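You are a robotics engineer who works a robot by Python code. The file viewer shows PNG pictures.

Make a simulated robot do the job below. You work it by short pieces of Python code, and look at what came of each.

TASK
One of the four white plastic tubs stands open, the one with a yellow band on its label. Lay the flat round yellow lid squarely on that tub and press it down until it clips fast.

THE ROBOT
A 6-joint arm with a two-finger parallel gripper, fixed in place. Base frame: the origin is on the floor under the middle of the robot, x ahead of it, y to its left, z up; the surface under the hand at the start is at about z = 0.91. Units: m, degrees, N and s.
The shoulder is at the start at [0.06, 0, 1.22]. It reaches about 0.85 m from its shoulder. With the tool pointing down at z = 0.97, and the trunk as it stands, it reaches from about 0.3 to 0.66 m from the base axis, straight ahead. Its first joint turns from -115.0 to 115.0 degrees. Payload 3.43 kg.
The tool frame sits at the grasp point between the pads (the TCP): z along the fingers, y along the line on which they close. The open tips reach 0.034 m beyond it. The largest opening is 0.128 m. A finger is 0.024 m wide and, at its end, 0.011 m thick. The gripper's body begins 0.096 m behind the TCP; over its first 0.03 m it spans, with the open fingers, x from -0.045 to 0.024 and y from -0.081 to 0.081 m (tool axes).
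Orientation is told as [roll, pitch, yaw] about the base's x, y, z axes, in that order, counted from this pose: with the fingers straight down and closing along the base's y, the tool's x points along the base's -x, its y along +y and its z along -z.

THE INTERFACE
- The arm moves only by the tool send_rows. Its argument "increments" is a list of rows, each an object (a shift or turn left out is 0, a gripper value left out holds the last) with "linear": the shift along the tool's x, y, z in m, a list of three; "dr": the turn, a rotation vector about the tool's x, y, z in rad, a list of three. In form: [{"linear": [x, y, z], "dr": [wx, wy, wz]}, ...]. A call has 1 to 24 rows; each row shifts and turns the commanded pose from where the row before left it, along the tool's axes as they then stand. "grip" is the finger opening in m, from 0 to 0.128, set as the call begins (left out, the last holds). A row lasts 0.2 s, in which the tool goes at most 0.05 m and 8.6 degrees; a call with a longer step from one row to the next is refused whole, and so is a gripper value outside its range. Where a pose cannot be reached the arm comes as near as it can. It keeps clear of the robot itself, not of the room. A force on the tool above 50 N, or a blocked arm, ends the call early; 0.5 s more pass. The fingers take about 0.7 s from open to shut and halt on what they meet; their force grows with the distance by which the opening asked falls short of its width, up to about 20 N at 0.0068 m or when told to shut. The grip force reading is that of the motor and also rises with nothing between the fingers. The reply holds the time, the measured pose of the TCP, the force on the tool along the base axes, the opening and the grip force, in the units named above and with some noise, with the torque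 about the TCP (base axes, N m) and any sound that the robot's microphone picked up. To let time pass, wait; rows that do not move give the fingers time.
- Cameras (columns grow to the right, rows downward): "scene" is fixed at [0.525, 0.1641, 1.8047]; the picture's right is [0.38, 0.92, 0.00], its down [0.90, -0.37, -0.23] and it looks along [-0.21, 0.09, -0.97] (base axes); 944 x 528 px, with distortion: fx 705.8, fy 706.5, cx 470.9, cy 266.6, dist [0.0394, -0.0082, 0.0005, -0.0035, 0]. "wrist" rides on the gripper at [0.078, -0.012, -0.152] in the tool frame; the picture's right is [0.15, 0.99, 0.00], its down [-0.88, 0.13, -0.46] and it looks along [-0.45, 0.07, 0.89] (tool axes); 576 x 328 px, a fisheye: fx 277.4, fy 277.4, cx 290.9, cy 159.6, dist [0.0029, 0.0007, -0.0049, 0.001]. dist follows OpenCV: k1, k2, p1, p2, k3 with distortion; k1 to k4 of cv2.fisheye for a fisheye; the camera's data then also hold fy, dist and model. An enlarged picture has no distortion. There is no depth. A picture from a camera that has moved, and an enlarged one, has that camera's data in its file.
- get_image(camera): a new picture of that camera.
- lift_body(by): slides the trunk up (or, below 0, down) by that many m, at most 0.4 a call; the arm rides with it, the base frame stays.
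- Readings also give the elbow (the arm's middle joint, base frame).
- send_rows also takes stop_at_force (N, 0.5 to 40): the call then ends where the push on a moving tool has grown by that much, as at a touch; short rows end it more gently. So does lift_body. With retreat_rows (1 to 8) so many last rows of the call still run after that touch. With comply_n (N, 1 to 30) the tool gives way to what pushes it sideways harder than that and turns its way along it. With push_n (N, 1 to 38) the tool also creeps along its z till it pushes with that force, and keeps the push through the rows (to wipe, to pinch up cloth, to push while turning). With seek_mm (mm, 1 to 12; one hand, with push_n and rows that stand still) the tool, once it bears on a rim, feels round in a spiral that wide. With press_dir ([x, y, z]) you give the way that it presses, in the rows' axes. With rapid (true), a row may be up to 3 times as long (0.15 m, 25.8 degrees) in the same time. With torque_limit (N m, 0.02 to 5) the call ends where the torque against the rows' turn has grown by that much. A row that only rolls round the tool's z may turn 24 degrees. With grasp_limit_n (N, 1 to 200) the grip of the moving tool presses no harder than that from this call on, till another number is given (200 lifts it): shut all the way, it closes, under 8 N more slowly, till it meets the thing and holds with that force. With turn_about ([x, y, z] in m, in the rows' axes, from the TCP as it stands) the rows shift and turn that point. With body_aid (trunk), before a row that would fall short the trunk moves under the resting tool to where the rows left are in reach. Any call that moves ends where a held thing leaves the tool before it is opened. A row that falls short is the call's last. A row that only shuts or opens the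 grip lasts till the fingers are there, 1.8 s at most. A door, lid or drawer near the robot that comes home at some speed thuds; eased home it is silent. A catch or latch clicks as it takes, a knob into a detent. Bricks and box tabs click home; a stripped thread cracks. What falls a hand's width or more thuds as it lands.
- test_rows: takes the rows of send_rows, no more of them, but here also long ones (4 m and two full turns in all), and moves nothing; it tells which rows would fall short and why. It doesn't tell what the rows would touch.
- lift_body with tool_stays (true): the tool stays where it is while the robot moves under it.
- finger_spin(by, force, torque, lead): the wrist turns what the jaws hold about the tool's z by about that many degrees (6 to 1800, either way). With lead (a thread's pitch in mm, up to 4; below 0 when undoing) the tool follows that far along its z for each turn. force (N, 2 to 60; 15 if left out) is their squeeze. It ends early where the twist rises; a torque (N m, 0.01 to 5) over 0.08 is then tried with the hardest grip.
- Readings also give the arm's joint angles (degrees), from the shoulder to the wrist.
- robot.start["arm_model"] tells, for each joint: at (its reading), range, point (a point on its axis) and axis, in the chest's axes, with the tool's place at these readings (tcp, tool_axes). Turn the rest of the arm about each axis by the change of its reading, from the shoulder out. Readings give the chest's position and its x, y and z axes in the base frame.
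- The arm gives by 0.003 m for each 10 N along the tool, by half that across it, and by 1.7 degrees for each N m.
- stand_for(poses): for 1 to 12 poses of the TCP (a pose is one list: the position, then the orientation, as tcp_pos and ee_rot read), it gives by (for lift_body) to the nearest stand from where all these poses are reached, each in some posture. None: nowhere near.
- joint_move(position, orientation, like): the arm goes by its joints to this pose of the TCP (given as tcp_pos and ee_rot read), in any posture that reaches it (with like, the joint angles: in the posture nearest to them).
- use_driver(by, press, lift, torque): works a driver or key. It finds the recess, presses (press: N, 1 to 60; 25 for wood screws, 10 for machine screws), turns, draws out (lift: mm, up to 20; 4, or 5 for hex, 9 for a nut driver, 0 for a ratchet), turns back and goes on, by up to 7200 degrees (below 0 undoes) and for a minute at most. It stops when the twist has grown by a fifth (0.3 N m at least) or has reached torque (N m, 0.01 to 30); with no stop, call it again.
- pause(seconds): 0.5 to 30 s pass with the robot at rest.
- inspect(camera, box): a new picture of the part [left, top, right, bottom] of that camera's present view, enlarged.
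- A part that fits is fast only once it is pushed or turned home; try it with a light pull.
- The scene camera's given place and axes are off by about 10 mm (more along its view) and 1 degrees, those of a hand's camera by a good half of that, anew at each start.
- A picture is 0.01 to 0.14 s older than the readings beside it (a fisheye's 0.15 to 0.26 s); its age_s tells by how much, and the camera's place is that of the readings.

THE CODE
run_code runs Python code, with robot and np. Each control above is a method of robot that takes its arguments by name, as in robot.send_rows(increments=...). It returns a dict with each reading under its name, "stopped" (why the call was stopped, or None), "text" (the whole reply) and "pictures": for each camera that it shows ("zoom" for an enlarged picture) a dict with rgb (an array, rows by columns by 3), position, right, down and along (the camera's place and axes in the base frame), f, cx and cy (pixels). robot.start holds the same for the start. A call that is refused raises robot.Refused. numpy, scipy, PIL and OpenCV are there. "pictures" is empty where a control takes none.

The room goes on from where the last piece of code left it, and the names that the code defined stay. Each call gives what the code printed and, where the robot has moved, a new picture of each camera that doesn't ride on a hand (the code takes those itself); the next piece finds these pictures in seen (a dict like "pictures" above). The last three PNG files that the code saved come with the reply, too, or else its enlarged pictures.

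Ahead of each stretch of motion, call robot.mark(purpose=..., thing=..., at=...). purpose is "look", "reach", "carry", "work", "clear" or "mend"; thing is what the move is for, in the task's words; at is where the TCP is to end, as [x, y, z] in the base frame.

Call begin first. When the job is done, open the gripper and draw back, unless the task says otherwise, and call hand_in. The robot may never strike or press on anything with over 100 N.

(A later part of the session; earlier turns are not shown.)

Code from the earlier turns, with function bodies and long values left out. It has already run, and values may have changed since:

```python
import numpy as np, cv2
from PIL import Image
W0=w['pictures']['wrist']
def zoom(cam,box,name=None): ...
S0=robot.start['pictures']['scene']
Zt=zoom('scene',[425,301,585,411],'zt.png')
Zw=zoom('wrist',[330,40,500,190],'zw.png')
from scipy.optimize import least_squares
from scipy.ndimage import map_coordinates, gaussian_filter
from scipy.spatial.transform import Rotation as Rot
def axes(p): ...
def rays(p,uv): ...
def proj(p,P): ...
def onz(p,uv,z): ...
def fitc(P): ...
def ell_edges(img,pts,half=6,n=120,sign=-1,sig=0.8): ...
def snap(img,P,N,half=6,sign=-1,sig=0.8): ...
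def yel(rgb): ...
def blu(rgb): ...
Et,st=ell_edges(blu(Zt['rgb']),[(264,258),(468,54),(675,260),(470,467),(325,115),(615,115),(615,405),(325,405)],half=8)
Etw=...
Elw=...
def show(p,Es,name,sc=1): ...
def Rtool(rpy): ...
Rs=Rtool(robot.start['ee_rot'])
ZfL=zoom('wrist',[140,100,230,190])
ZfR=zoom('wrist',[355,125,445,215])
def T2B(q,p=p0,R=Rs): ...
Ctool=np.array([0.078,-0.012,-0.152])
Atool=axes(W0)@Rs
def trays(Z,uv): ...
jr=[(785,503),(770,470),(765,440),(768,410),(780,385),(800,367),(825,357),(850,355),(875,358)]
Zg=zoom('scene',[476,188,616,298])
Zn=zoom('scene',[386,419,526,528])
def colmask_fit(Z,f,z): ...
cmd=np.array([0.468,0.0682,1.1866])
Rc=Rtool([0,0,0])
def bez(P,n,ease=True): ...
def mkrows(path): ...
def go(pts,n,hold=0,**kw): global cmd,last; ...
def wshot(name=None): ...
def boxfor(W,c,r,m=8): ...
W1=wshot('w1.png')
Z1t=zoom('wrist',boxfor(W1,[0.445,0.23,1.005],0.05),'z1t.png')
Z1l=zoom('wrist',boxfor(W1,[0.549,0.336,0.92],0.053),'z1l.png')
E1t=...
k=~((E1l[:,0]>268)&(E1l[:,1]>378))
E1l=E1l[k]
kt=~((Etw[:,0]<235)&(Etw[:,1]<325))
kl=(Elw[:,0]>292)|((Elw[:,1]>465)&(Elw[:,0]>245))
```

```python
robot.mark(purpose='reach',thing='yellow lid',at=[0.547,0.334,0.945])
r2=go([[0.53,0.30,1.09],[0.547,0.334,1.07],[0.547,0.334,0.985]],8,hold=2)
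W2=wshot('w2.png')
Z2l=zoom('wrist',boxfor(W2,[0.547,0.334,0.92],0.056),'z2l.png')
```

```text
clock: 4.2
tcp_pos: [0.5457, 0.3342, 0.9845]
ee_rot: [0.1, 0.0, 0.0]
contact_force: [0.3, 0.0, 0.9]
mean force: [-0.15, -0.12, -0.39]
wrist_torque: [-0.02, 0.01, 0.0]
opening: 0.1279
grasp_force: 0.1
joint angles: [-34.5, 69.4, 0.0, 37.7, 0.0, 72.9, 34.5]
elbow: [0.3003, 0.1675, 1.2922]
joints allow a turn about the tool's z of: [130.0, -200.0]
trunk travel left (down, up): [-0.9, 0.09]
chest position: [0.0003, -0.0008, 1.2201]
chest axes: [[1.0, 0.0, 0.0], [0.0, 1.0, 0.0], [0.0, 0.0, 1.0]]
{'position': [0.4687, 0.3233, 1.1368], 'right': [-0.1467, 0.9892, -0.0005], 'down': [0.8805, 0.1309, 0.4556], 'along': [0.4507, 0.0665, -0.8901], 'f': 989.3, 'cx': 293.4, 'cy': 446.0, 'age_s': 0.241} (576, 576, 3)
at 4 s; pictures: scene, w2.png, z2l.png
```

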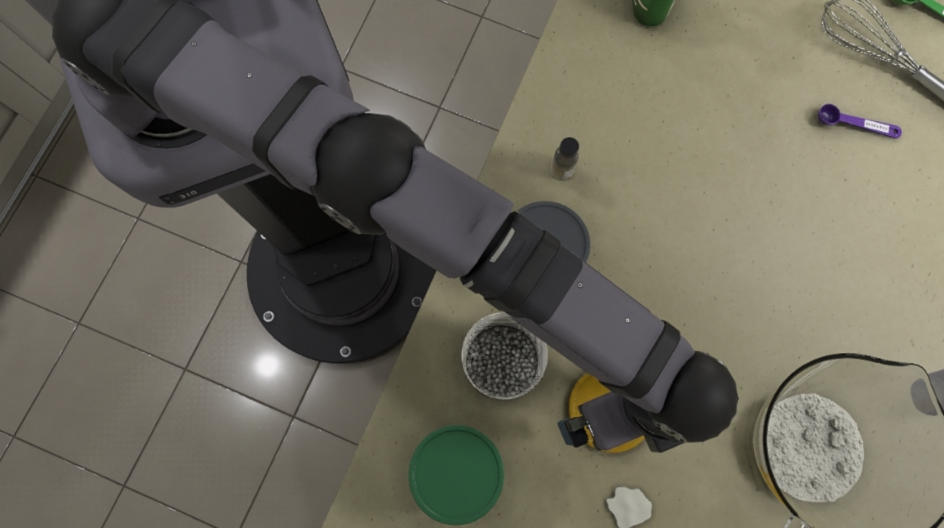

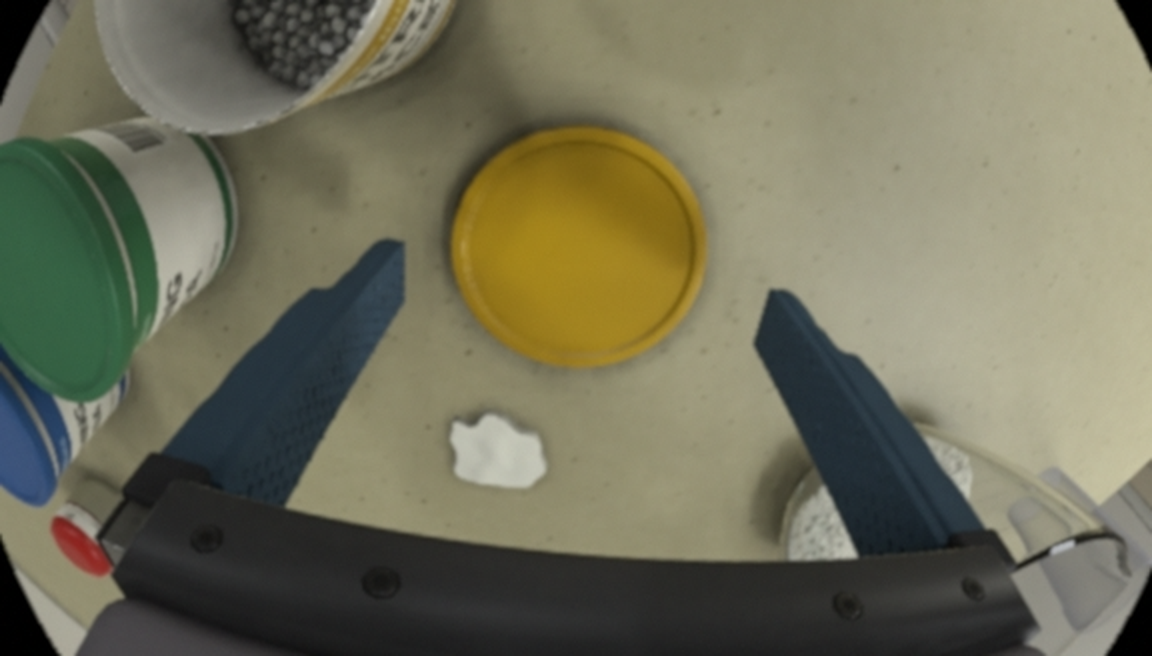

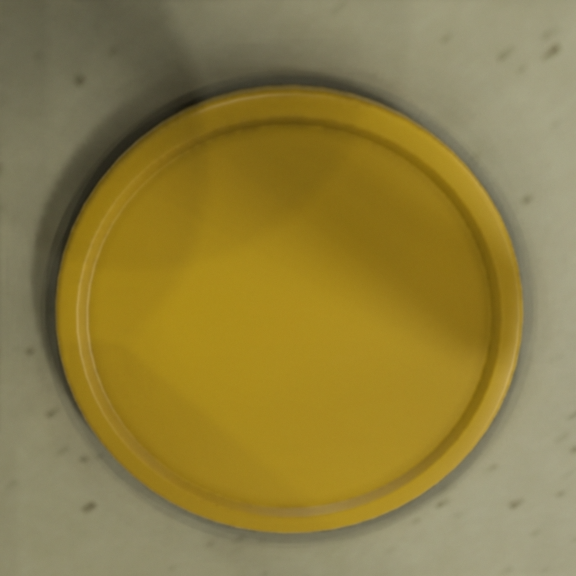

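```python
E2l,s2l=ell_edges(yel(Z2l['rgb']),[(290,86),(450,150),(523,310),(455,465),(290,533),(120,460),(56,310),(125,155)],half=8)
for z in (0.905,0.91,0.915,0.92,0.925):
    print('lid',z,np.round(fitc(onz(Z1l,E1l,z))[0],4),np.round(fitc(onz(Z2l,E2l,z))[0],4),fitc(onz(Z2l,E2l,z))[1])
def tri(obs):
    A=np.zeros((3,3));b=np.zeros(3)
    for p,uv in obs:
        d=rays(p,[uv])[0]; M=np.eye(3)-np.outer(d,d); A+=M;b+=M@p['position']
    X=np.linalg.solve(A,b); return X,[np.round(proj(p,X)[0]-uv,1) for p,uv in obs]
def dark(p,uv,h=7):
    g=gaussian_filter(p['rgb'].astype(float).mean(2),1.5); u,v=uv
    s=g[v-h:v+h+1,u-h:u+h+1]; w_=np.clip(np.median(s)-s-0.4*(np.median(s)-s.min()),0,None)
    yy,xx=np.mgrid[v-h:v+h+1,u-h:u+h+1]; return np.array([(w_*xx).sum(),(w_*yy).sum()])/w_.sum()
for a,b in (((32,479),(89,506)),((14,385),(52,413)),((554,45),(552,51)),((516,179),(526,199))):
    print(tri([(Z1l,dark(Z1l,a)),(Z2l,dark(Z2l,b))]))
Z2g=zoom('wrist',[0,50,130,210],'g.png')
Z2t=zoom('wrist',[40,0,240,80],'t.png')
```

```text
lid 0.905 [0.5541 0.3413 0.0558] [0.5553 0.3349 0.0578] 0.00016192375984536598
lid 0.91 [0.5522 0.3393 0.0551] [0.5534 0.3347 0.0566] 0.00015839862617671215
lid 0.915 [0.5503 0.3372 0.0543] [0.5515 0.3344 0.0554] 0.0001548744779652486
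lid 0.92 [0.5483 0.3352 0.0536] [0.5497 0.3342 0.0541] 0.00015135134855798337
lid 0.925 [0.5464 0.3332 0.0528] [0.5478 0.3339 0.0529] 0.00014782927257200602
(array([0.60371643, 0.29039126, 0.91823366]), [array([0. , 1.8]), array([ 0. , -1.8])])
(array([0.57878528, 0.27976561, 0.91793544]), [array([-0.2,  1.6]), array([ 0.1, -1.6])])
(array([0.48097236, 0.37984256, 0.91540814]), [array([-0.4,  0.1]), array([ 0.3, -0.3])])
(array([0.51193344, 0.38216515, 0.91530899]), [array([-0.6,  0.6]), array([ 0.5, -0.7])])
{'position': [0.4687, 0.3233, 1.1368], 'right': [-0.1467, 0.9892, -0.0005], 'down': [0.8805, 0.1309, 0.4556], 'along': [0.4507, 0.0665, -0.8901], 'f': 234.8, 'cx': 503.4, 'cy': 503.4, 'age_s': 0.241} (576, 576, 3)
{'position': [0.4687, 0.3233, 1.1368], 'right': [-0.1467, 0.9892, -0.0005], 'down': [0.8805, 0.1309, 0.4556], 'along': [0.4507, 0.0665, -0.8901], 'f': 422.5, 'cx': 656.5, 'cy': 559.7, 'age_s': 0.241} (576, 576, 3)
at 4 s; pictures: g.png, t.png
```

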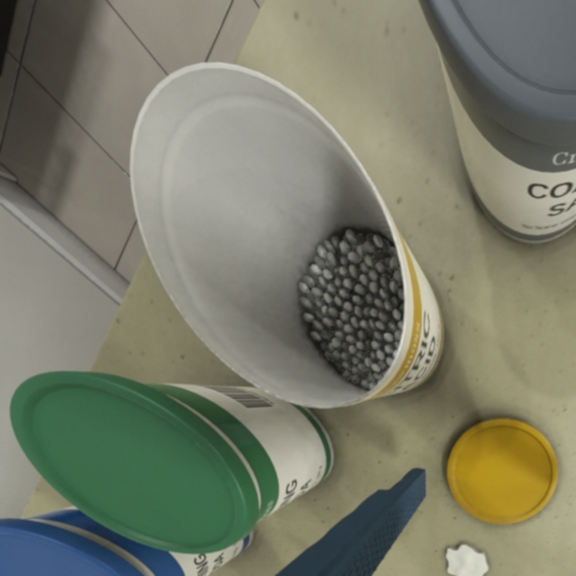

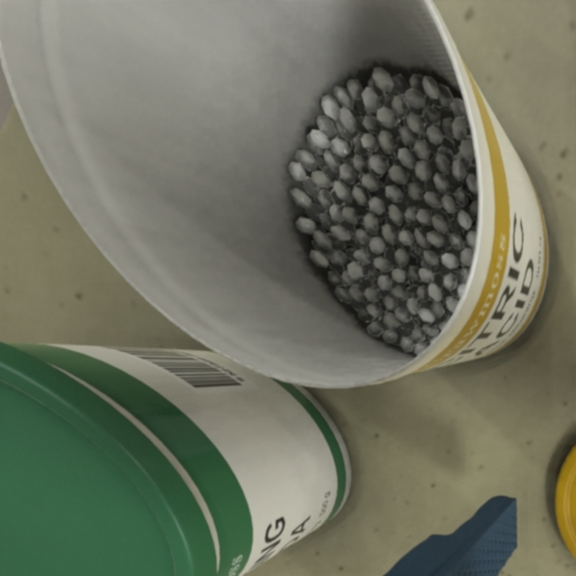

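```python
E2t,s2t=ell_edges(blu(Z2g['rgb']),[(215,63),(165,78),(132,160),(150,255),(215,350),(320,407),(375,397),(407,300),(385,205),(300,105)],half=5)
k2=(s2t>3)&~((E2t[:,0]>355)&(E2t[:,1]>225))&~((E2t[:,0]>215)&(E2t[:,0]<300)&(E2t[:,1]>370))
E2t_=E2t[k2]
show(Z2g,[E2t_],'a.png',2)
def adj(p,rv,dp):
    q=dict(p); A=axes(p)@Rot.from_rotvec(rv).as_matrix().T
    q['right'],q['down'],q['along']=A; q['position']=p['position']+dp; return q
def cyl_res(p,E,c,r,z0,z1):
    # distance of rays to silhouette of a short cylinder
    a=onz(p,E,z0)[:,:2]-c; b=onz(p,E,z1)[:,:2]-c
    d=b-a; t=np.clip(-(a*d).sum(1)/np.maximum((d*d).sum(1),1e-12),0,1)
    return np.linalg.norm(a+d*t[:,None],axis=1)-r
specks=[(dark(Z1l,a),dark(Z2l,b)) for a,b in (((32,479),(89,506)),((14,385),(52,413)),((554,45),(552,51)),((516,179),(526,199)))]
kl0=(Elw[:,0]>292)|((Elw[:,1]>465)&(Elw[:,0]>245))
def res(x):
    rv=x[:3]; dp=x[3:12].reshape(3,3); dr=x[12:21].reshape(3,3)
    tub=x[21:25]; lid=x[25:29]; zt=x[29]; hl=x[30]
    o=[dp.ravel()/0.0005,dr.ravel()/0.001,rv/0.01,[(hl-0.009)/0.003]]
    for i,Z,E in ((0,Zw,Etw[kt]),(1,Z1t,E1t),(2,Z2g,E2t_)):
        o.append(cyl_res(adj(Z,rv+dr[i],dp[i]),E,tub[:2],tub[3],tub[2],tub[2]-0.0005)/0.0004)
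    for i,Z,E in ((0,Zw,Elw[kl0]),(1,Z1l,E1l),(2,Z2l,E2l)):
        o.append(cyl_res(adj(Z,rv+dr[i],dp[i]),E,lid[:2],lid[3],lid[2],lid[2]-hl)/0.0006)
    for a,b in specks:
        o.append((onz(adj(Z1l,rv+dr[1],dp[1]),[a],zt)-onz(adj(Z2l,rv+dr[2],dp[2]),[b],zt))[0,:2]/0.0002)
    return np.concatenate(o)
x0=np.r_[np.zeros(21),0.444,0.229,1.009,0.0495,0.547,0.334,0.926,0.053,0.916,0.009]
o=least_squares(res,x0,loss='soft_l1',x_scale=0.001)
sd=np.sqrt(np.diag(np.linalg.inv(o.jac.T@o.jac)))
np.set_printoptions(precision=4,suppress=True,linewidth=150)
print('rot',np.degrees(o.x[:3]),np.degrees(sd[:3]));print(o.x[3:12]);print(o.x[21:]);print(sd[21:]);print(np.std(o.fun))
RV=o.x[:3].copy()
At2=Atool@Rs.T@Rot.from_rotvec(RV).as_matrix().T@Rs
for nm,l,r in (('near',(415,163),(173,142)),('far',(419,333),(123,294))):
    dl=(rays(ZfL,[l])@axes(ZfL).T@At2)[0]; dr=(rays(ZfR,[r])@axes(ZfR).T@At2)[0]
    k=0.128/(dr[1]/dr[2]-dl[1]/dl[2])
    print(nm,Ctool+dl/dl[2]*k,Ctool+dr/dr[2]*k)
```

```text
rot [ 0.3245  0.2418 -0.1882] [0.1116 0.1352 0.189 ]
[-0.0001  0.      0.      0.0004  0.0002  0.0001 -0.0003 -0.0003 -0.0001]
[0.4428 0.2306 1.0113 0.0491 0.5457 0.3346 0.9274 0.052  0.919  0.0073]
[0.0006 0.0006 0.0007 0.0001 0.0009 0.0009 0.0011 0.0002 0.0011 0.0006]
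0.4981303060895467
near [ 0.0117 -0.0624  0.0209] [0.0127 0.0656 0.0209]
far [-0.0118 -0.0621  0.0213] [-0.0104  0.0659  0.0213]
at 4 s; pictures: a.png
```

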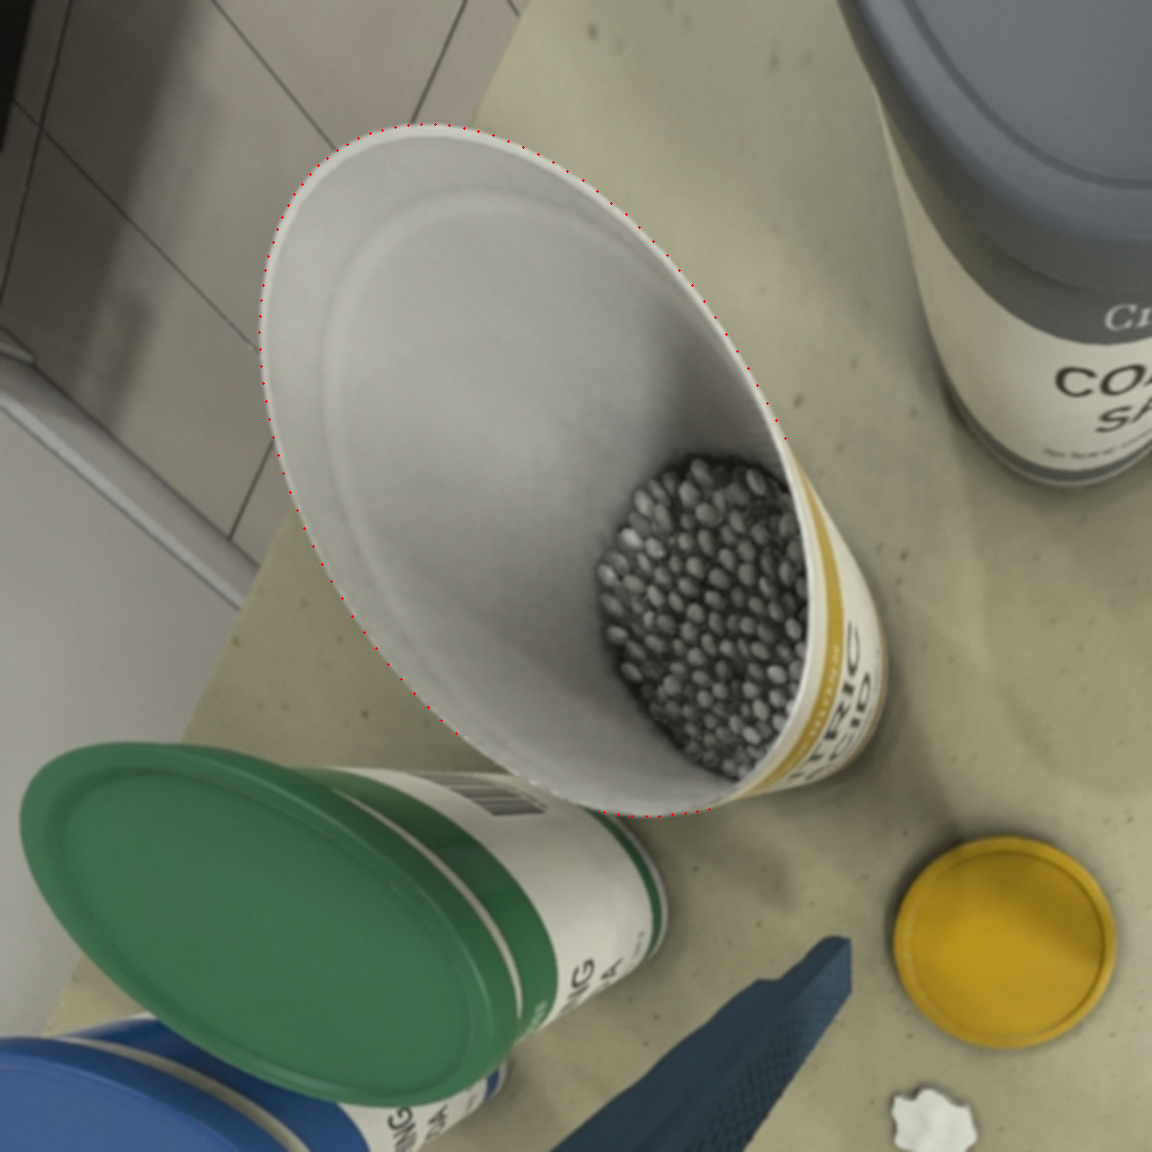

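```python
robot.mark(purpose='reach',thing='yellow lid',at=[0.5462,0.333,0.941])
r3=go([[0.5462,0.333,0.965],[0.5462,0.333,0.941]],10,hold=2,grip=0.118,stop_at_force=4)
W3=wshot('w3.png')
Z3=zoom('wrist',boxfor(W3,[0.546,0.334,0.925],0.072),'z3.png')
```

```text
clock: 7.0
tcp_pos: [0.5466, 0.3332, 0.9431]
ee_rot: [0.1, 0.0, 0.0]
contact_force: [1.0, 1.0, 0.1]
wrist_torque: [-0.05, 0.02, 0.01]
opening: 0.1181
grasp_force: 0.1
joint angles: [-34.4, 73.3, 0.0, 37.9, 0.0, 68.8, 34.4]
elbow: [0.3038, 0.1629, 1.2706]
joints allow a turn about the tool's z of: [130.0, -200.0]
trunk travel left (down, up): [-0.9, 0.09]
chest position: [0.0002, -0.0008, 1.22]
chest axes: [[1.0, 0.0, 0.0001], [0.0, 1.0, 0.0], [-0.0001, 0.0, 1.0]]
stopped in row 11: the force on the tool changed by as much as was asked; the commanded pose now lies on the row's line, as far along as the tool got
{'position': [0.4695, 0.3209, 1.0967], 'right': [-0.1464, 0.9892, 0.0001], 'down': [0.8803, 0.1303, 0.456], 'along': [0.451, 0.0668, -0.89], 'f': 629.7, 'cx': 283.2, 'cy': 365.2, 'age_s': 0.235} (576, 576, 3)
at 7 s; pictures: scene, w3.png, z3.png
```

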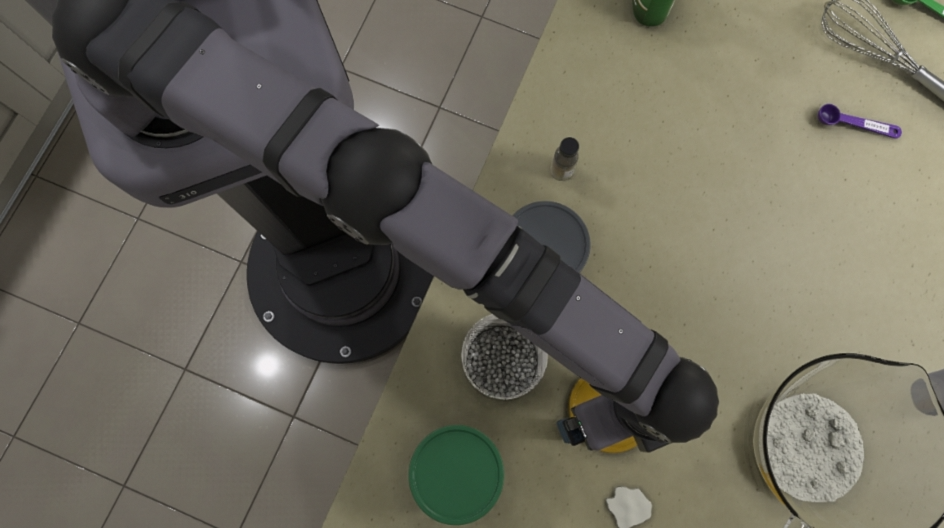

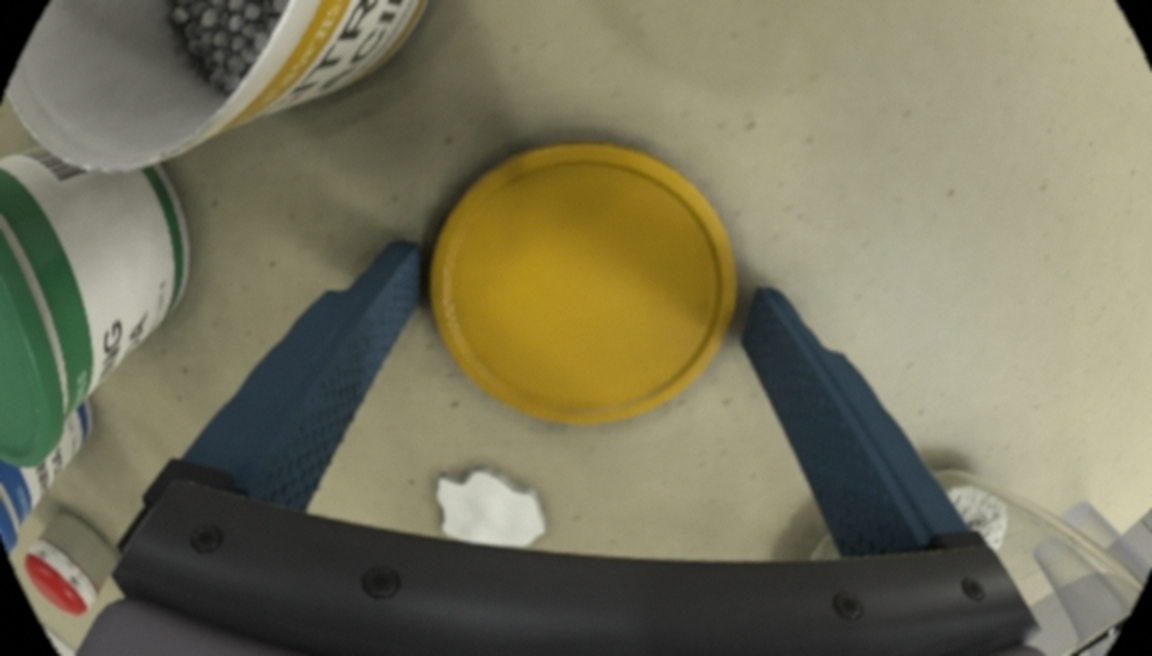

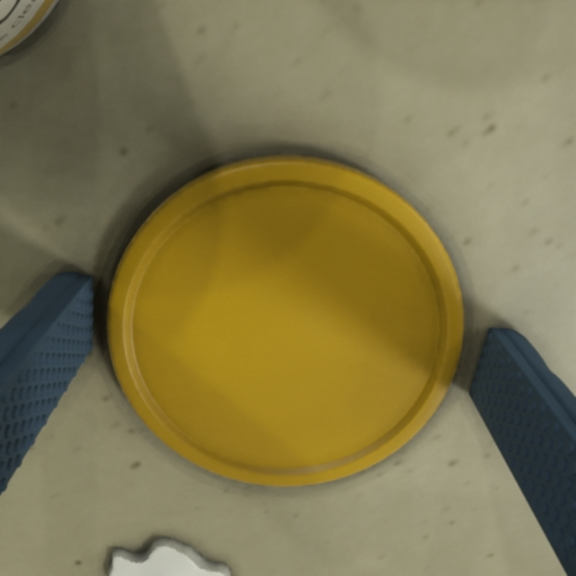

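```python
robot.mark(purpose='reach',thing='yellow lid',at=[0.5462,0.333,0.9445])
r4=robot.send_rows(increments=[{'linear':[0,0,-0.0006]}]+[{'linear':[0,0,0]}]*3,grip=0.0)
print(r4['text'])
W4=wshot('w4.png')
Z4=zoom('wrist',boxfor(W4,[0.546,0.334,0.925],0.062),'z4.png')
```

```text
clock: 8.2
tcp_pos: [0.5467, 0.3331, 0.9431]
ee_rot: [0.1, 0.0, 0.0]
contact_force: [0.3, -0.1, 0.0]
mean force: [-0.02, 0.2, 0.4]
wrist_torque: [0.0, -0.03, 0.0]
opening: 0.1057
grasp_force: 20.4
joint angles: [-34.4, 73.2, 0.0, 38.0, 0.0, 68.8, 34.4]
elbow: [0.3038, 0.1629, 1.2706]
joints allow a turn about the tool's z of: [130.0, -200.0]
trunk travel left (down, up): [-0.9, 0.09]
chest position: [0.0003, -0.0008, 1.2201]
chest axes: [[1.0, 0.0, 0.0], [0.0, 1.0, 0.0], [0.0, 0.0, 1.0]]
{'position': [0.4695, 0.3209, 1.0967], 'right': [-0.1464, 0.9892, -0.0002], 'down': [0.8803, 0.1304, 0.456], 'along': [0.4511, 0.0665, -0.89], 'f': 742.7, 'cx': 281.0, 'cy': 365.2, 'age_s': 0.236} (576, 576, 3)
at 8 s; pictures: scene, w4.png, z4.png
```

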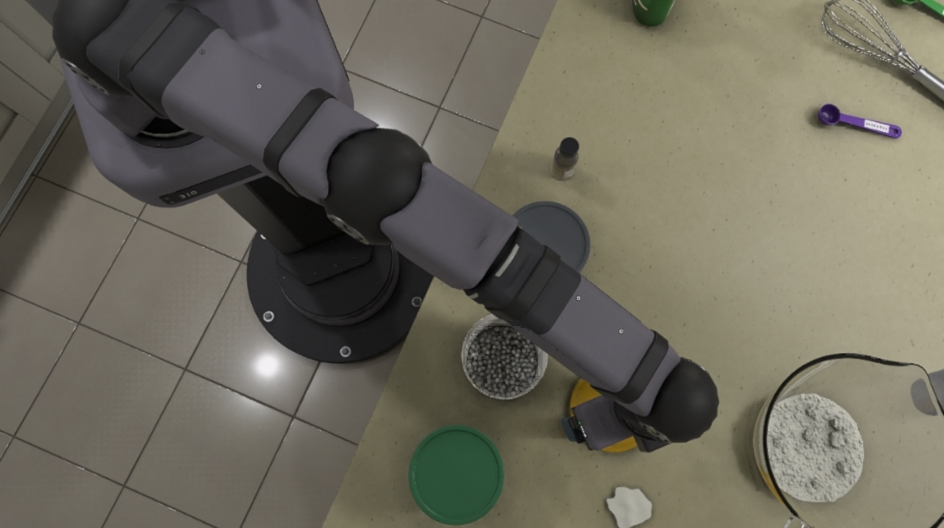

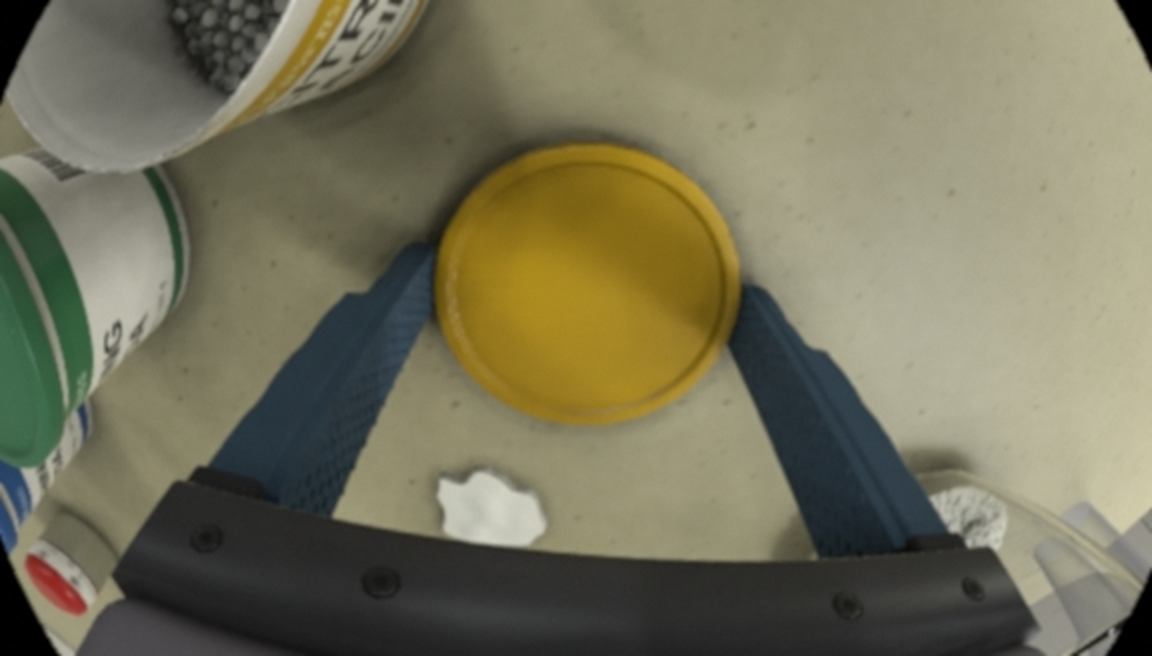

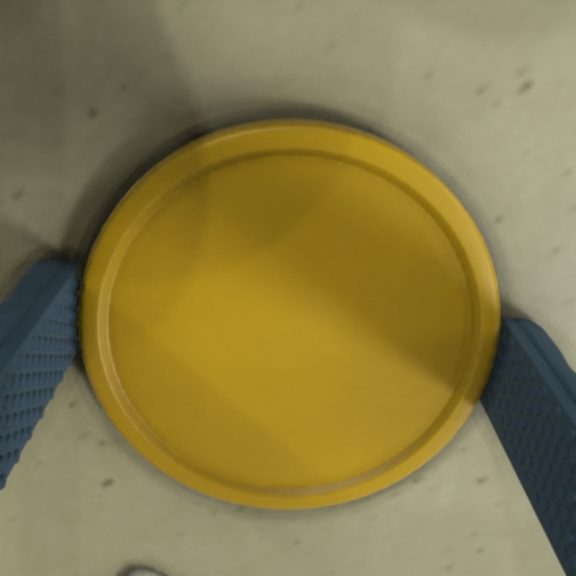

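```python
cmd=np.array([0.5462,0.333,0.9445])
robot.mark(purpose='carry',thing='yellow lid',at=[0.444,0.229,1.036])
r5=go([[0.5462,0.333,1.06],[0.535,0.32,1.085],[0.468,0.248,1.06]],10,hold=3)
W5=wshot('w5.png')
Z5=zoom('wrist',[180,15,390,225],'z5.png')
```

```text
clock: 10.9
tcp_pos: [0.468, 0.2483, 1.0599]
ee_rot: [0.1, 0.0, 0.0]
contact_force: [-0.8, -0.1, 0.2]
mean force: [-0.17, -0.32, -0.24]
wrist_torque: [-0.03, -0.01, -0.02]
opening: 0.1057
grasp_force: 19.8
joint angles: [-31.3, 35.8, 0.0, 86.0, 0.0, 58.3, 31.3]
elbow: [0.2351, 0.1052, 1.44]
joints allow a turn about the tool's z of: [140.0, -200.0]
trunk travel left (down, up): [-0.9, 0.09]
chest position: [0.0003, -0.0009, 1.2201]
chest axes: [[1.0, 0.0, 0.0], [0.0, 1.0, 0.0], [0.0, 0.0, 1.0]]
{'position': [0.3913, 0.2372, 1.2118], 'right': [-0.1468, 0.9891, -0.0009], 'down': [0.8815, 0.1313, 0.4537], 'along': [0.4489, 0.0659, -0.8912], 'f': 653.2, 'cx': 305.8, 'cy': 404.4, 'age_s': 0.243} (576, 576, 3)
at 11 s; pictures: scene, w5.png, z5.png
```

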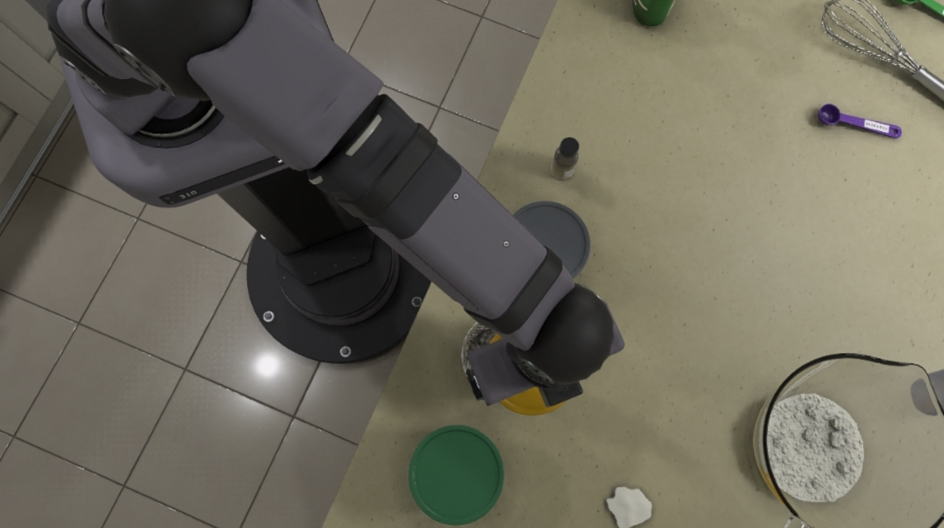

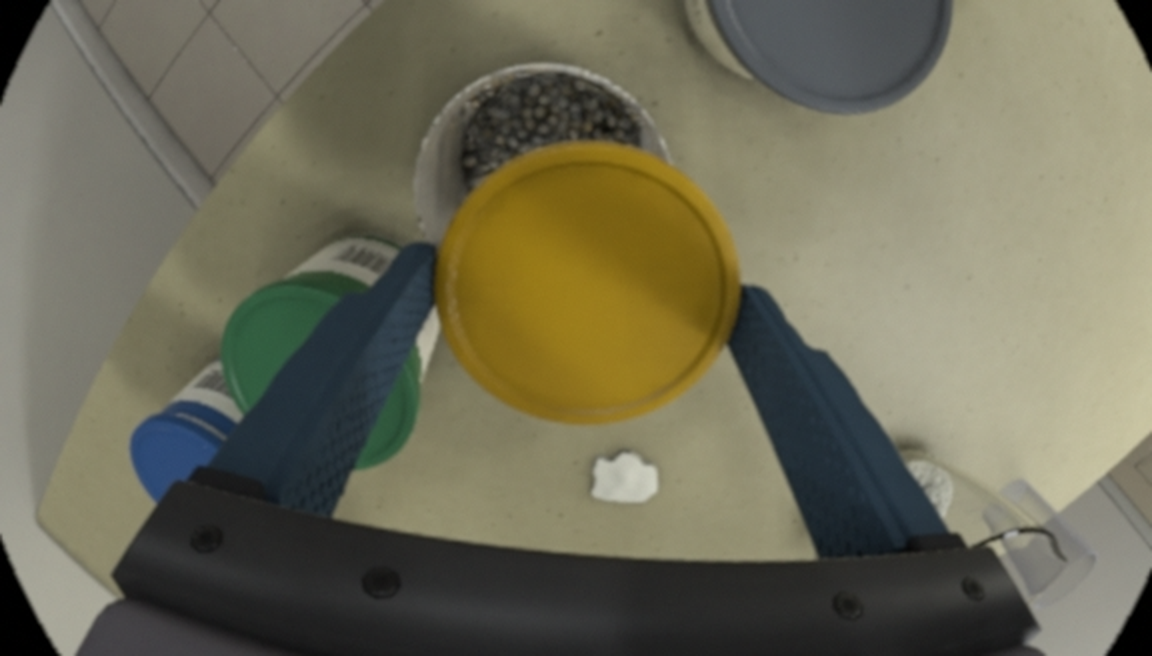

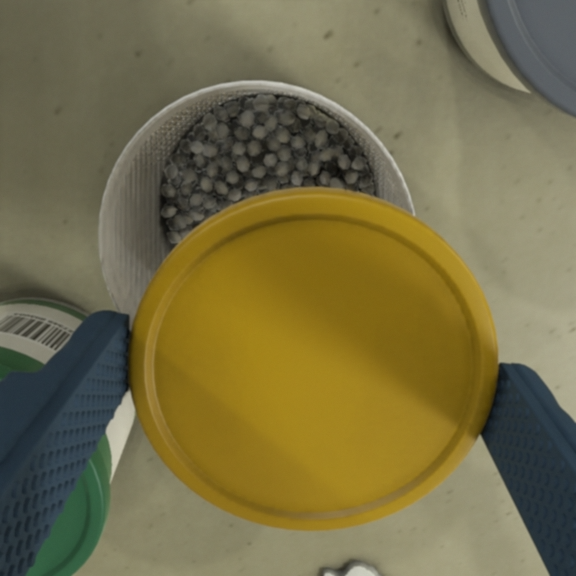

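```python
Z5l=zoom('wrist',boxfor(W4,[0.546,0.334,0.925],0.062),'z5l.png')
def circ_edges(p,img,c,r,a0=0,a1=360,n=120,half=6,sign=-1,sig=0.8):
    t=np.radians(np.linspace(a0,a1,n,endpoint=False))
    f=lambda rr:proj(p,np.c_[c[0]+rr*np.cos(t),c[1]+rr*np.sin(t),np.full(n,c[2])])
    P=f(r); T=np.gradient(P,axis=0); N=np.c_[T[:,1],-T[:,0]]; N/=np.linalg.norm(N,axis=1)[:,None]
    N*=np.sign(((f(r*1.02)-P)*N).sum(1))[:,None]
    return snap(img,P,N,half,sign,sig)
def sat(rgb):
    r=rgb.astype(float); return 255*(r[...,0]-r[...,2])/(r.sum(2)+20)
pts=[(290,120),(435,180),(500,320),(440,450),(290,510),(140,450),(81,315),(140,182)]
E4l,_=ell_edges(sat(Z4['rgb']),pts,half=8); E5l,_=ell_edges(sat(Z5l['rgb']),pts,half=8)
E5t,s5=ell_edges(blu(Z5['rgb']),[(250,80),(330,100),(390,155),(415,212),(180,98),(125,150),(99,235),(115,305),(260,385),(380,335)],half=6)
k5=(E5t[:,1]<300)&~((E5t[:,0]>300)&(E5t[:,1]>205)); E5t=E5t[k5]
show(Z5,[E5t],'a.png',2); show(Z5l,[E5l,E4l],'b.png',2)
A=lambda p:adj(p,RV,np.zeros(3))
for z in (1.009,1.0113,1.014): print('tub',z,fitc(onz(A(Z5),E5t,z)))
for nm,Z,E in (('grasp',Z4,E4l),('now',Z5l,E5l)):
    p=A(Z)
    for dz in (0.168,0.17,0.172,0.174):
        z=p['position'][2]-dz
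        o=least_squares(lambda q:cyl_res(p,E,q[:2],q[2],z,z-0.007),[p['position'][0]+.077,p['position'][1]+.012,.053],loss='soft_l1',f_scale=0.0003)
        print(nm,dz,round(z,4),o.x,o.x[:2]-p['position'][:2],np.std(o.fun))
print(cv2.fitEllipse(E4l.astype(np.float32)),cv2.fitEllipse(E5l.astype(np.float32)))
```

```text
{'position': [0.3913, 0.2372, 1.2118], 'right': [-0.1468, 0.9891, -0.0009], 'down': [0.8815, 0.1313, 0.4537], 'along': [0.4489, 0.0659, -0.8912], 'f': 742.7, 'cx': 281.0, 'cy': 365.2, 'age_s': 0.243} (576, 576, 3)
tub 1.009 (array([0.4436, 0.231 , 0.0496]), np.float64(0.00015963040187245989))
tub 1.0113 (array([0.4431, 0.2311, 0.0491]), np.float64(0.00015778944851308345))
tub 1.014 (array([0.4424, 0.2311, 0.0484]), np.float64(0.00015562857910548692))
grasp 0.168 0.9287 [0.5468 0.3352 0.0521] [0.0773 0.0143] 0.00029339944293321817
grasp 0.17 0.9267 [0.5477 0.3354 0.0527] [0.0782 0.0145] 0.0002956411850314488
grasp 0.172 0.9247 [0.5486 0.3355 0.0533] [0.0791 0.0146] 0.00029791396674138656
grasp 0.174 0.9227 [0.5495 0.3357 0.0539] [0.08   0.0148] 0.0003002176407638125
now 0.168 1.0438 [0.4679 0.2513 0.052 ] [0.0766 0.0141] 0.0003061449951022168
now 0.17 1.0418 [0.4688 0.2515 0.0526] [0.0775 0.0143] 0.0003090261399143866
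now 0.172 1.0398 [0.4697 0.2517 0.0532] [0.0784 0.0145] 0.0003119348567093522
now 0.174 1.0378 [0.4707 0.2518 0.0538] [0.0794 0.0146] 0.0003148705392802127
((289.011474609375, 314.77099609375), (387.92022705078125, 421.0897521972656), 88.73348999023438) ((289.1918029785156, 314.3630065917969), (388.43017578125, 420.278076171875), 87.4375991821289)
at 11 s; pictures: z5l.png, a.png, b.png
```

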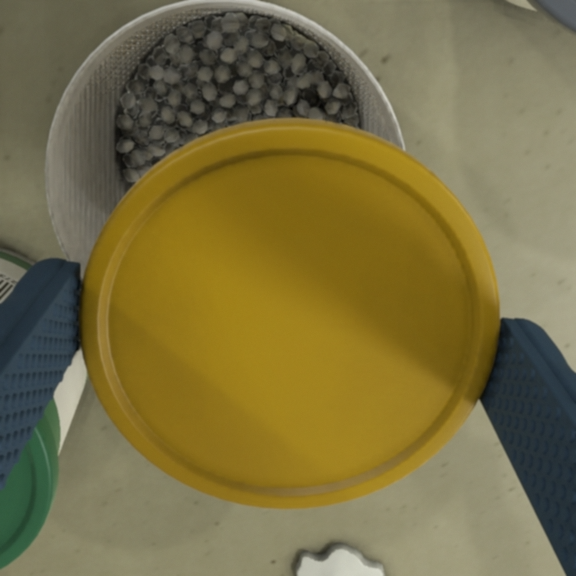

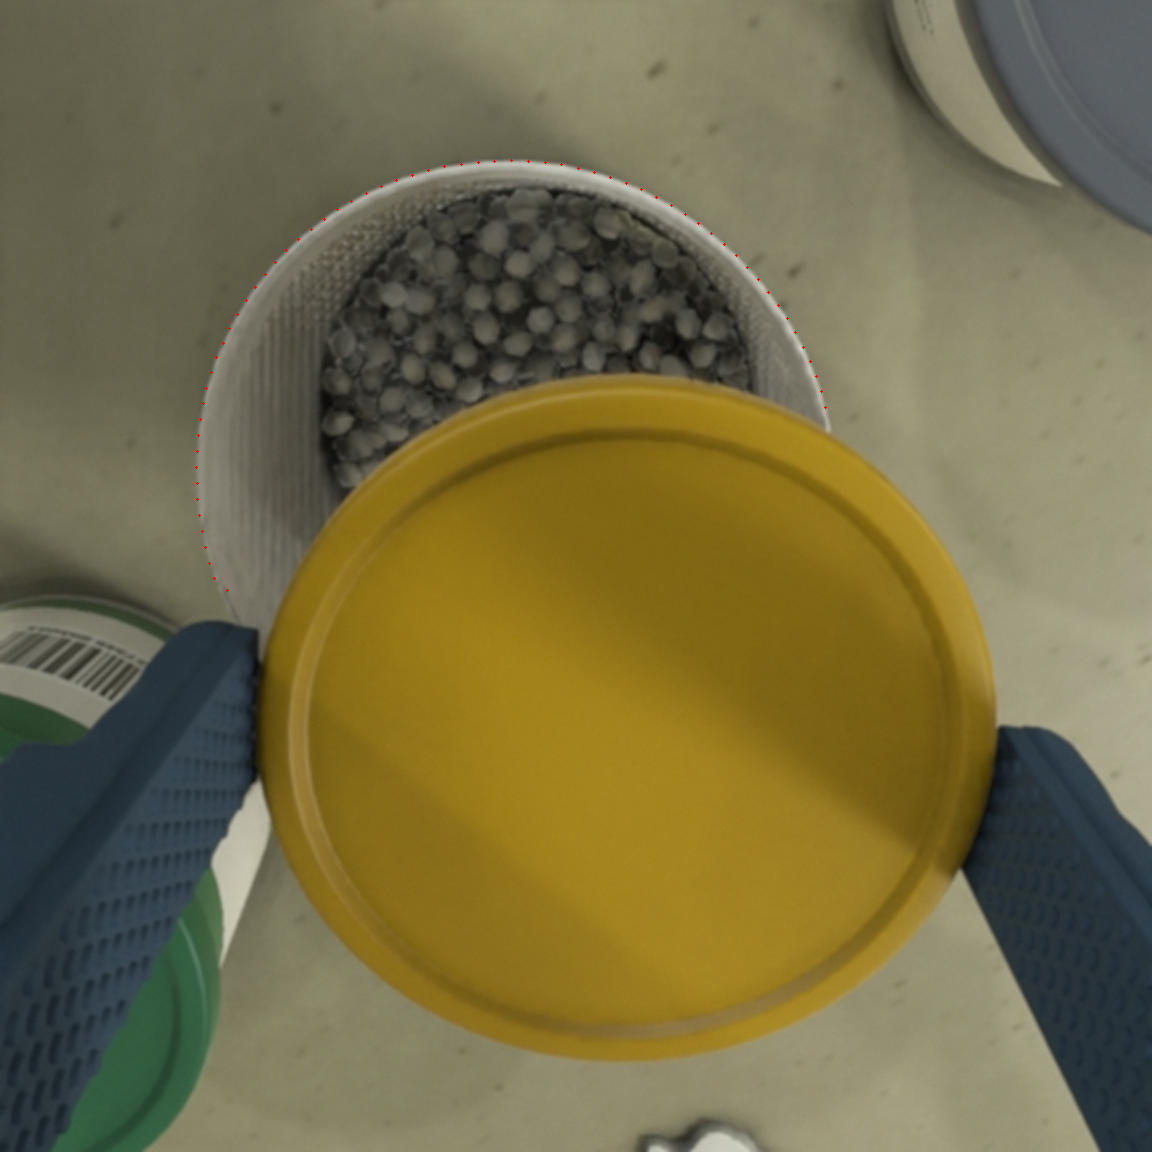

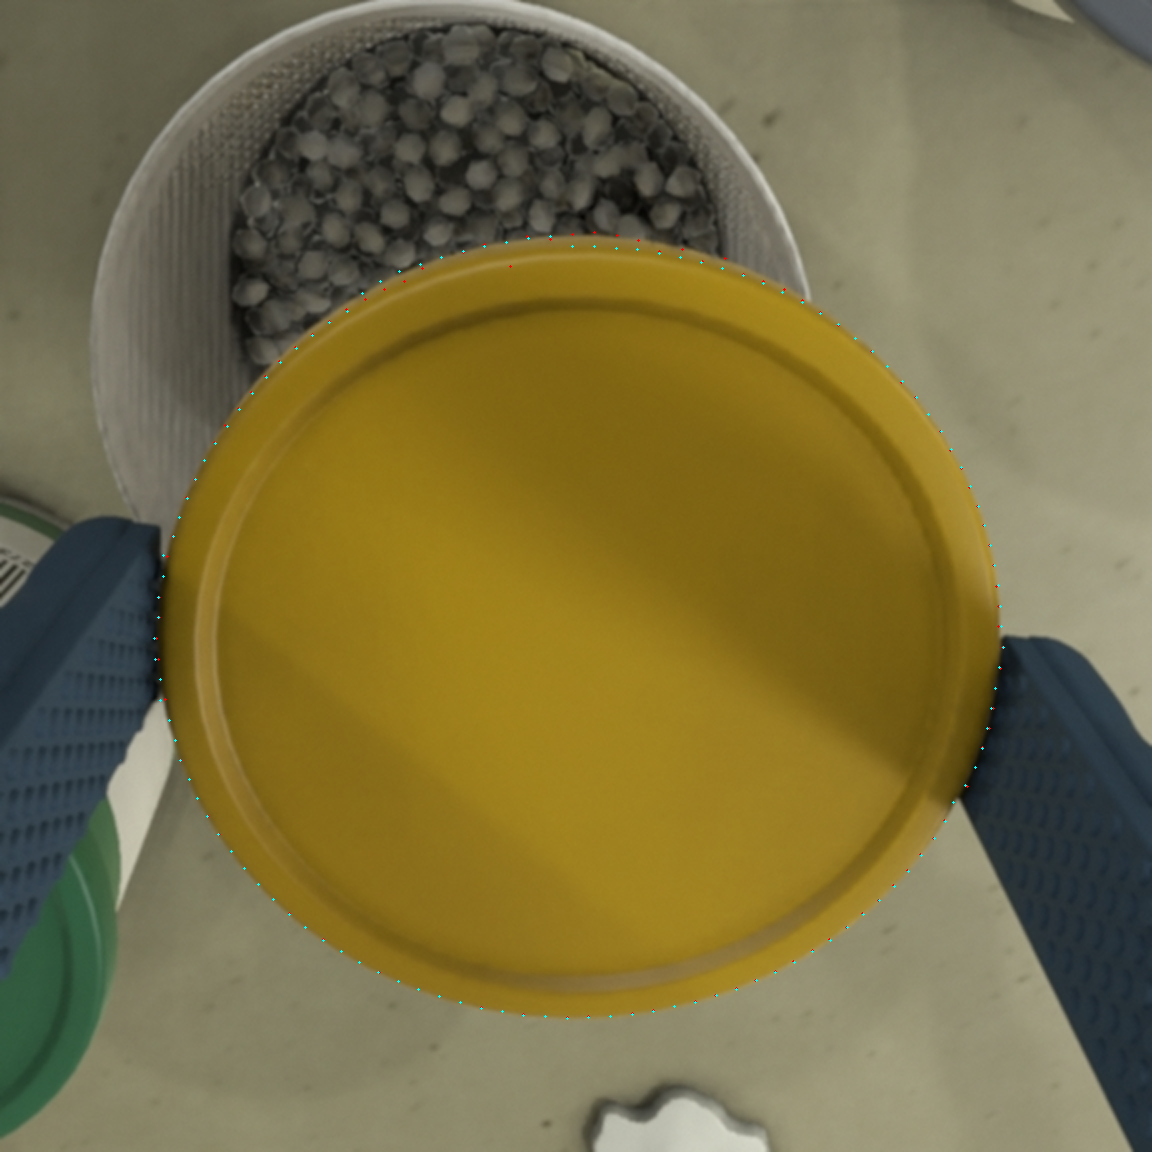

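```python
pts3=[(287,156),(410,205),(465,330),(410,440),(285,487),(155,435),(108,320),(160,207)]
E3l,_=ell_edges(sat(Z3['rgb']),pts3,half=6)
E2l_,_=ell_edges(sat(Z2l['rgb']),[(290,86),(450,150),(523,310),(455,465),(290,533),(120,460),(56,310),(125,155)],half=6)
# specks seen in several views
views={1:Z1l,2:Z2l,3:Z3,5:Z5,11:Z1t}
SP=[{1:(32,479),2:(89,506),3:(135,465)},{1:(14,385),2:(52,413),3:(106,398)},{1:(554,45),2:(552,51),3:(490,128)},{1:(516,179),2:(526,199),3:(469,241)},{2:(80,79),3:(123,151)}]
SPo=[{k:dark(views[k],v,6) for k,v in s.items()} for s in SP]
idx={0:0,1:1,2:2,3:3,5:4}
def res2(x):
    rv=x[:3]; dp=x[3:18].reshape(5,3); dr=x[18:33].reshape(5,3)
    tub=x[33:37]; lid=x[37:41]; zt=x[41]; hl=x[42]; sp=x[43:].reshape(-1,2)
    o=[dp.ravel()/0.0005,dr.ravel()/0.001,rv/0.01,[(hl-0.008)/0.003]]
    for i,Z,E in ((0,Zw,Etw[kt]),(1,Z1t,E1t),(2,Z2g,E2t_),(4,Z5,E5t)):
        o.append(cyl_res(adj(Z,rv+dr[i],dp[i]),E,tub[:2],tub[3],tub[2],tub[2]-0.0005)/0.0005)
    for i,Z,E in ((0,Zw,Elw[kl0]),(1,Z1l,E1l),(2,Z2l,E2l_),(3,Z3,E3l)):
        o.append(cyl_res(adj(Z,rv+dr[i],dp[i]),E,lid[:2],lid[3],lid[2],lid[2]-hl)/0.001)
    for s,q in zip(SPo,sp):
        for k,uv in s.items():
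            i=idx[k]; o.append((onz(adj(views[k],rv+dr[i],dp[i]),[uv],zt)[0,:2]-q)/0.0002)
    return np.concatenate(o)
sp0=np.array([onz(A(views[2]),[s[2]],0.919)[0,:2] for s in SPo])
x0=np.r_[RV,np.zeros(30),0.443,0.2306,1.011,0.0491,0.546,0.3346,0.927,0.052,0.919,0.008,sp0.ravel()]
o2=least_squares(res2,x0,loss='soft_l1',x_scale=0.001)
sd=np.sqrt(np.diag(np.linalg.inv(o2.jac.T@o2.jac))); x=o2.x
print(np.degrees(x[:3]));print(x[3:18].reshape(5,3));print(x[33:43]);print(sd[33:43]);print(np.std(o2.fun))
p5=adj(Z5l,x[:3]+x[30:33],x[15:18]); dz=(Z3['position'][2]+x[14])-x[39]
z=p5['position'][2]-dz
ol=least_squares(lambda q:cyl_res(p5,E5l,q[:2],q[2],z,z-x[42]),[0.468,0.25,.053],loss='soft_l1',f_scale=0.0003)
print('dz',dz,'lid now',ol.x,z,'delta',x[33:35]-ol.x[:2],'gap lid bottom-rim',(p5['position'][2]-(Z3['position'][2]+x[14]))-(x[35]-x[41]))
```

```text
[ 0.3329  0.1998 -0.316 ]
[[-0.0001  0.0002 -0.    ]
 [ 0.0005  0.0002  0.    ]
 [ 0.0001 -0.0005  0.0001]
 [-0.0005  0.0005 -0.0004]
 [-0.     -0.0004  0.0002]]
[0.4432 0.2306 1.0117 0.0491 0.5462 0.3342 0.9282 0.0519 0.9198 0.0071]
[0.0006 0.0006 0.0006 0.0001 0.0008 0.0009 0.001  0.0002 0.001  0.0008]
0.3668274755961131
dz 0.16812528087568213 lid now [0.4682 0.2508 0.052 ] 1.0439189692051456 delta [-0.025  -0.0202] gap lid bottom-rim 0.02386024645306639
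at 11 s; pictures: none, as the robot has not moved
```

```python
robot.mark(purpose='carry',thing='yellow lid',at=[0.4428,0.2278,1.03])
r6=go([[0.450,0.2335,1.056],[0.4428,0.2278,1.052],[0.4428,0.2278,1.042]],5,hold=3)
W6=wshot('w6.png')
Z6=zoom('wrist',[180,15,390,225],'z6.png')
for a in ((328,34),(397,135),(57,110),(138,54)):
    X=onz(adj(Z5,x[:3]+x[30:33],x[15:18]),[dark(Z5,a,5)],x[41])[0]
    p6=adj(Z6,x[:3],np.zeros(3)); uv=proj(p6,X)[0]
    try: print(a,uv,onz(p6,[dark(Z6,tuple(np.round(uv).astype(int)),6)],x[41])[0]-X)
    except Exception as e: print(a,uv,e)
z=p6['position'][2]-dz
ol6=least_squares(lambda q:cyl_res(adj(dict(Z6,f=Z5l['f'],cx=Z5l['cx'],cy=Z5l['cy']),x[:3],np.zeros(3)),E5l,q[:2],q[2],z,z-x[42]),[0.443,0.23,.053],loss='soft_l1',f_scale=0.0003)
print('lid now',ol6.x,'tub',x[33:37])
```

```text
clock: 12.6
tcp_pos: [0.4438, 0.2266, 1.0422]
ee_rot: [0.1, 0.0, 0.0]
contact_force: [0.7, -0.5, 1.0]
mean force: [0.16, 0.14, -0.37]
wrist_torque: [0.01, 0.0, -0.02]
opening: 0.1057
grasp_force: 19.9
joint angles: [-30.6, 31.9, 0.0, 96.5, 0.0, 51.6, 30.6]
elbow: [0.2212, 0.096, 1.4558]
joints allow a turn about the tool's z of: [140.0, -200.0]
trunk travel left (down, up): [-0.9, 0.09]
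chest position: [0.0003, -0.0008, 1.2201]
chest axes: [[1.0, 0.0, 0.0], [0.0, 1.0, 0.0], [0.0, 0.0, 1.0]]
{'position': [0.3663, 0.2156, 1.1936], 'right': [-0.1485, 0.989, 0.0008], 'down': [0.8804, 0.1318, 0.4556], 'along': [0.4504, 0.0684, -0.8901], 'f': 653.2, 'cx': 305.8, 'cy': 404.4, 'age_s': 0.245} (576, 576, 3)
(328, 34) [372.3773 113.5535] [-0.0002  0.0011  0.    ]
(397, 135) [439.3057 210.9733] [-0.0003  0.0013  0.    ]
(57, 110) [ 95.508  186.6666] [-0.0001  0.0013  0.    ]
(138, 54) [178.7447 131.5944] [-0.0001  0.0012  0.    ]
lid now [0.4436 0.2301 0.0521] tub [0.4432 0.2306 1.0117 0.0491]
at 13 s; pictures: scene, w6.png, z6.png
```

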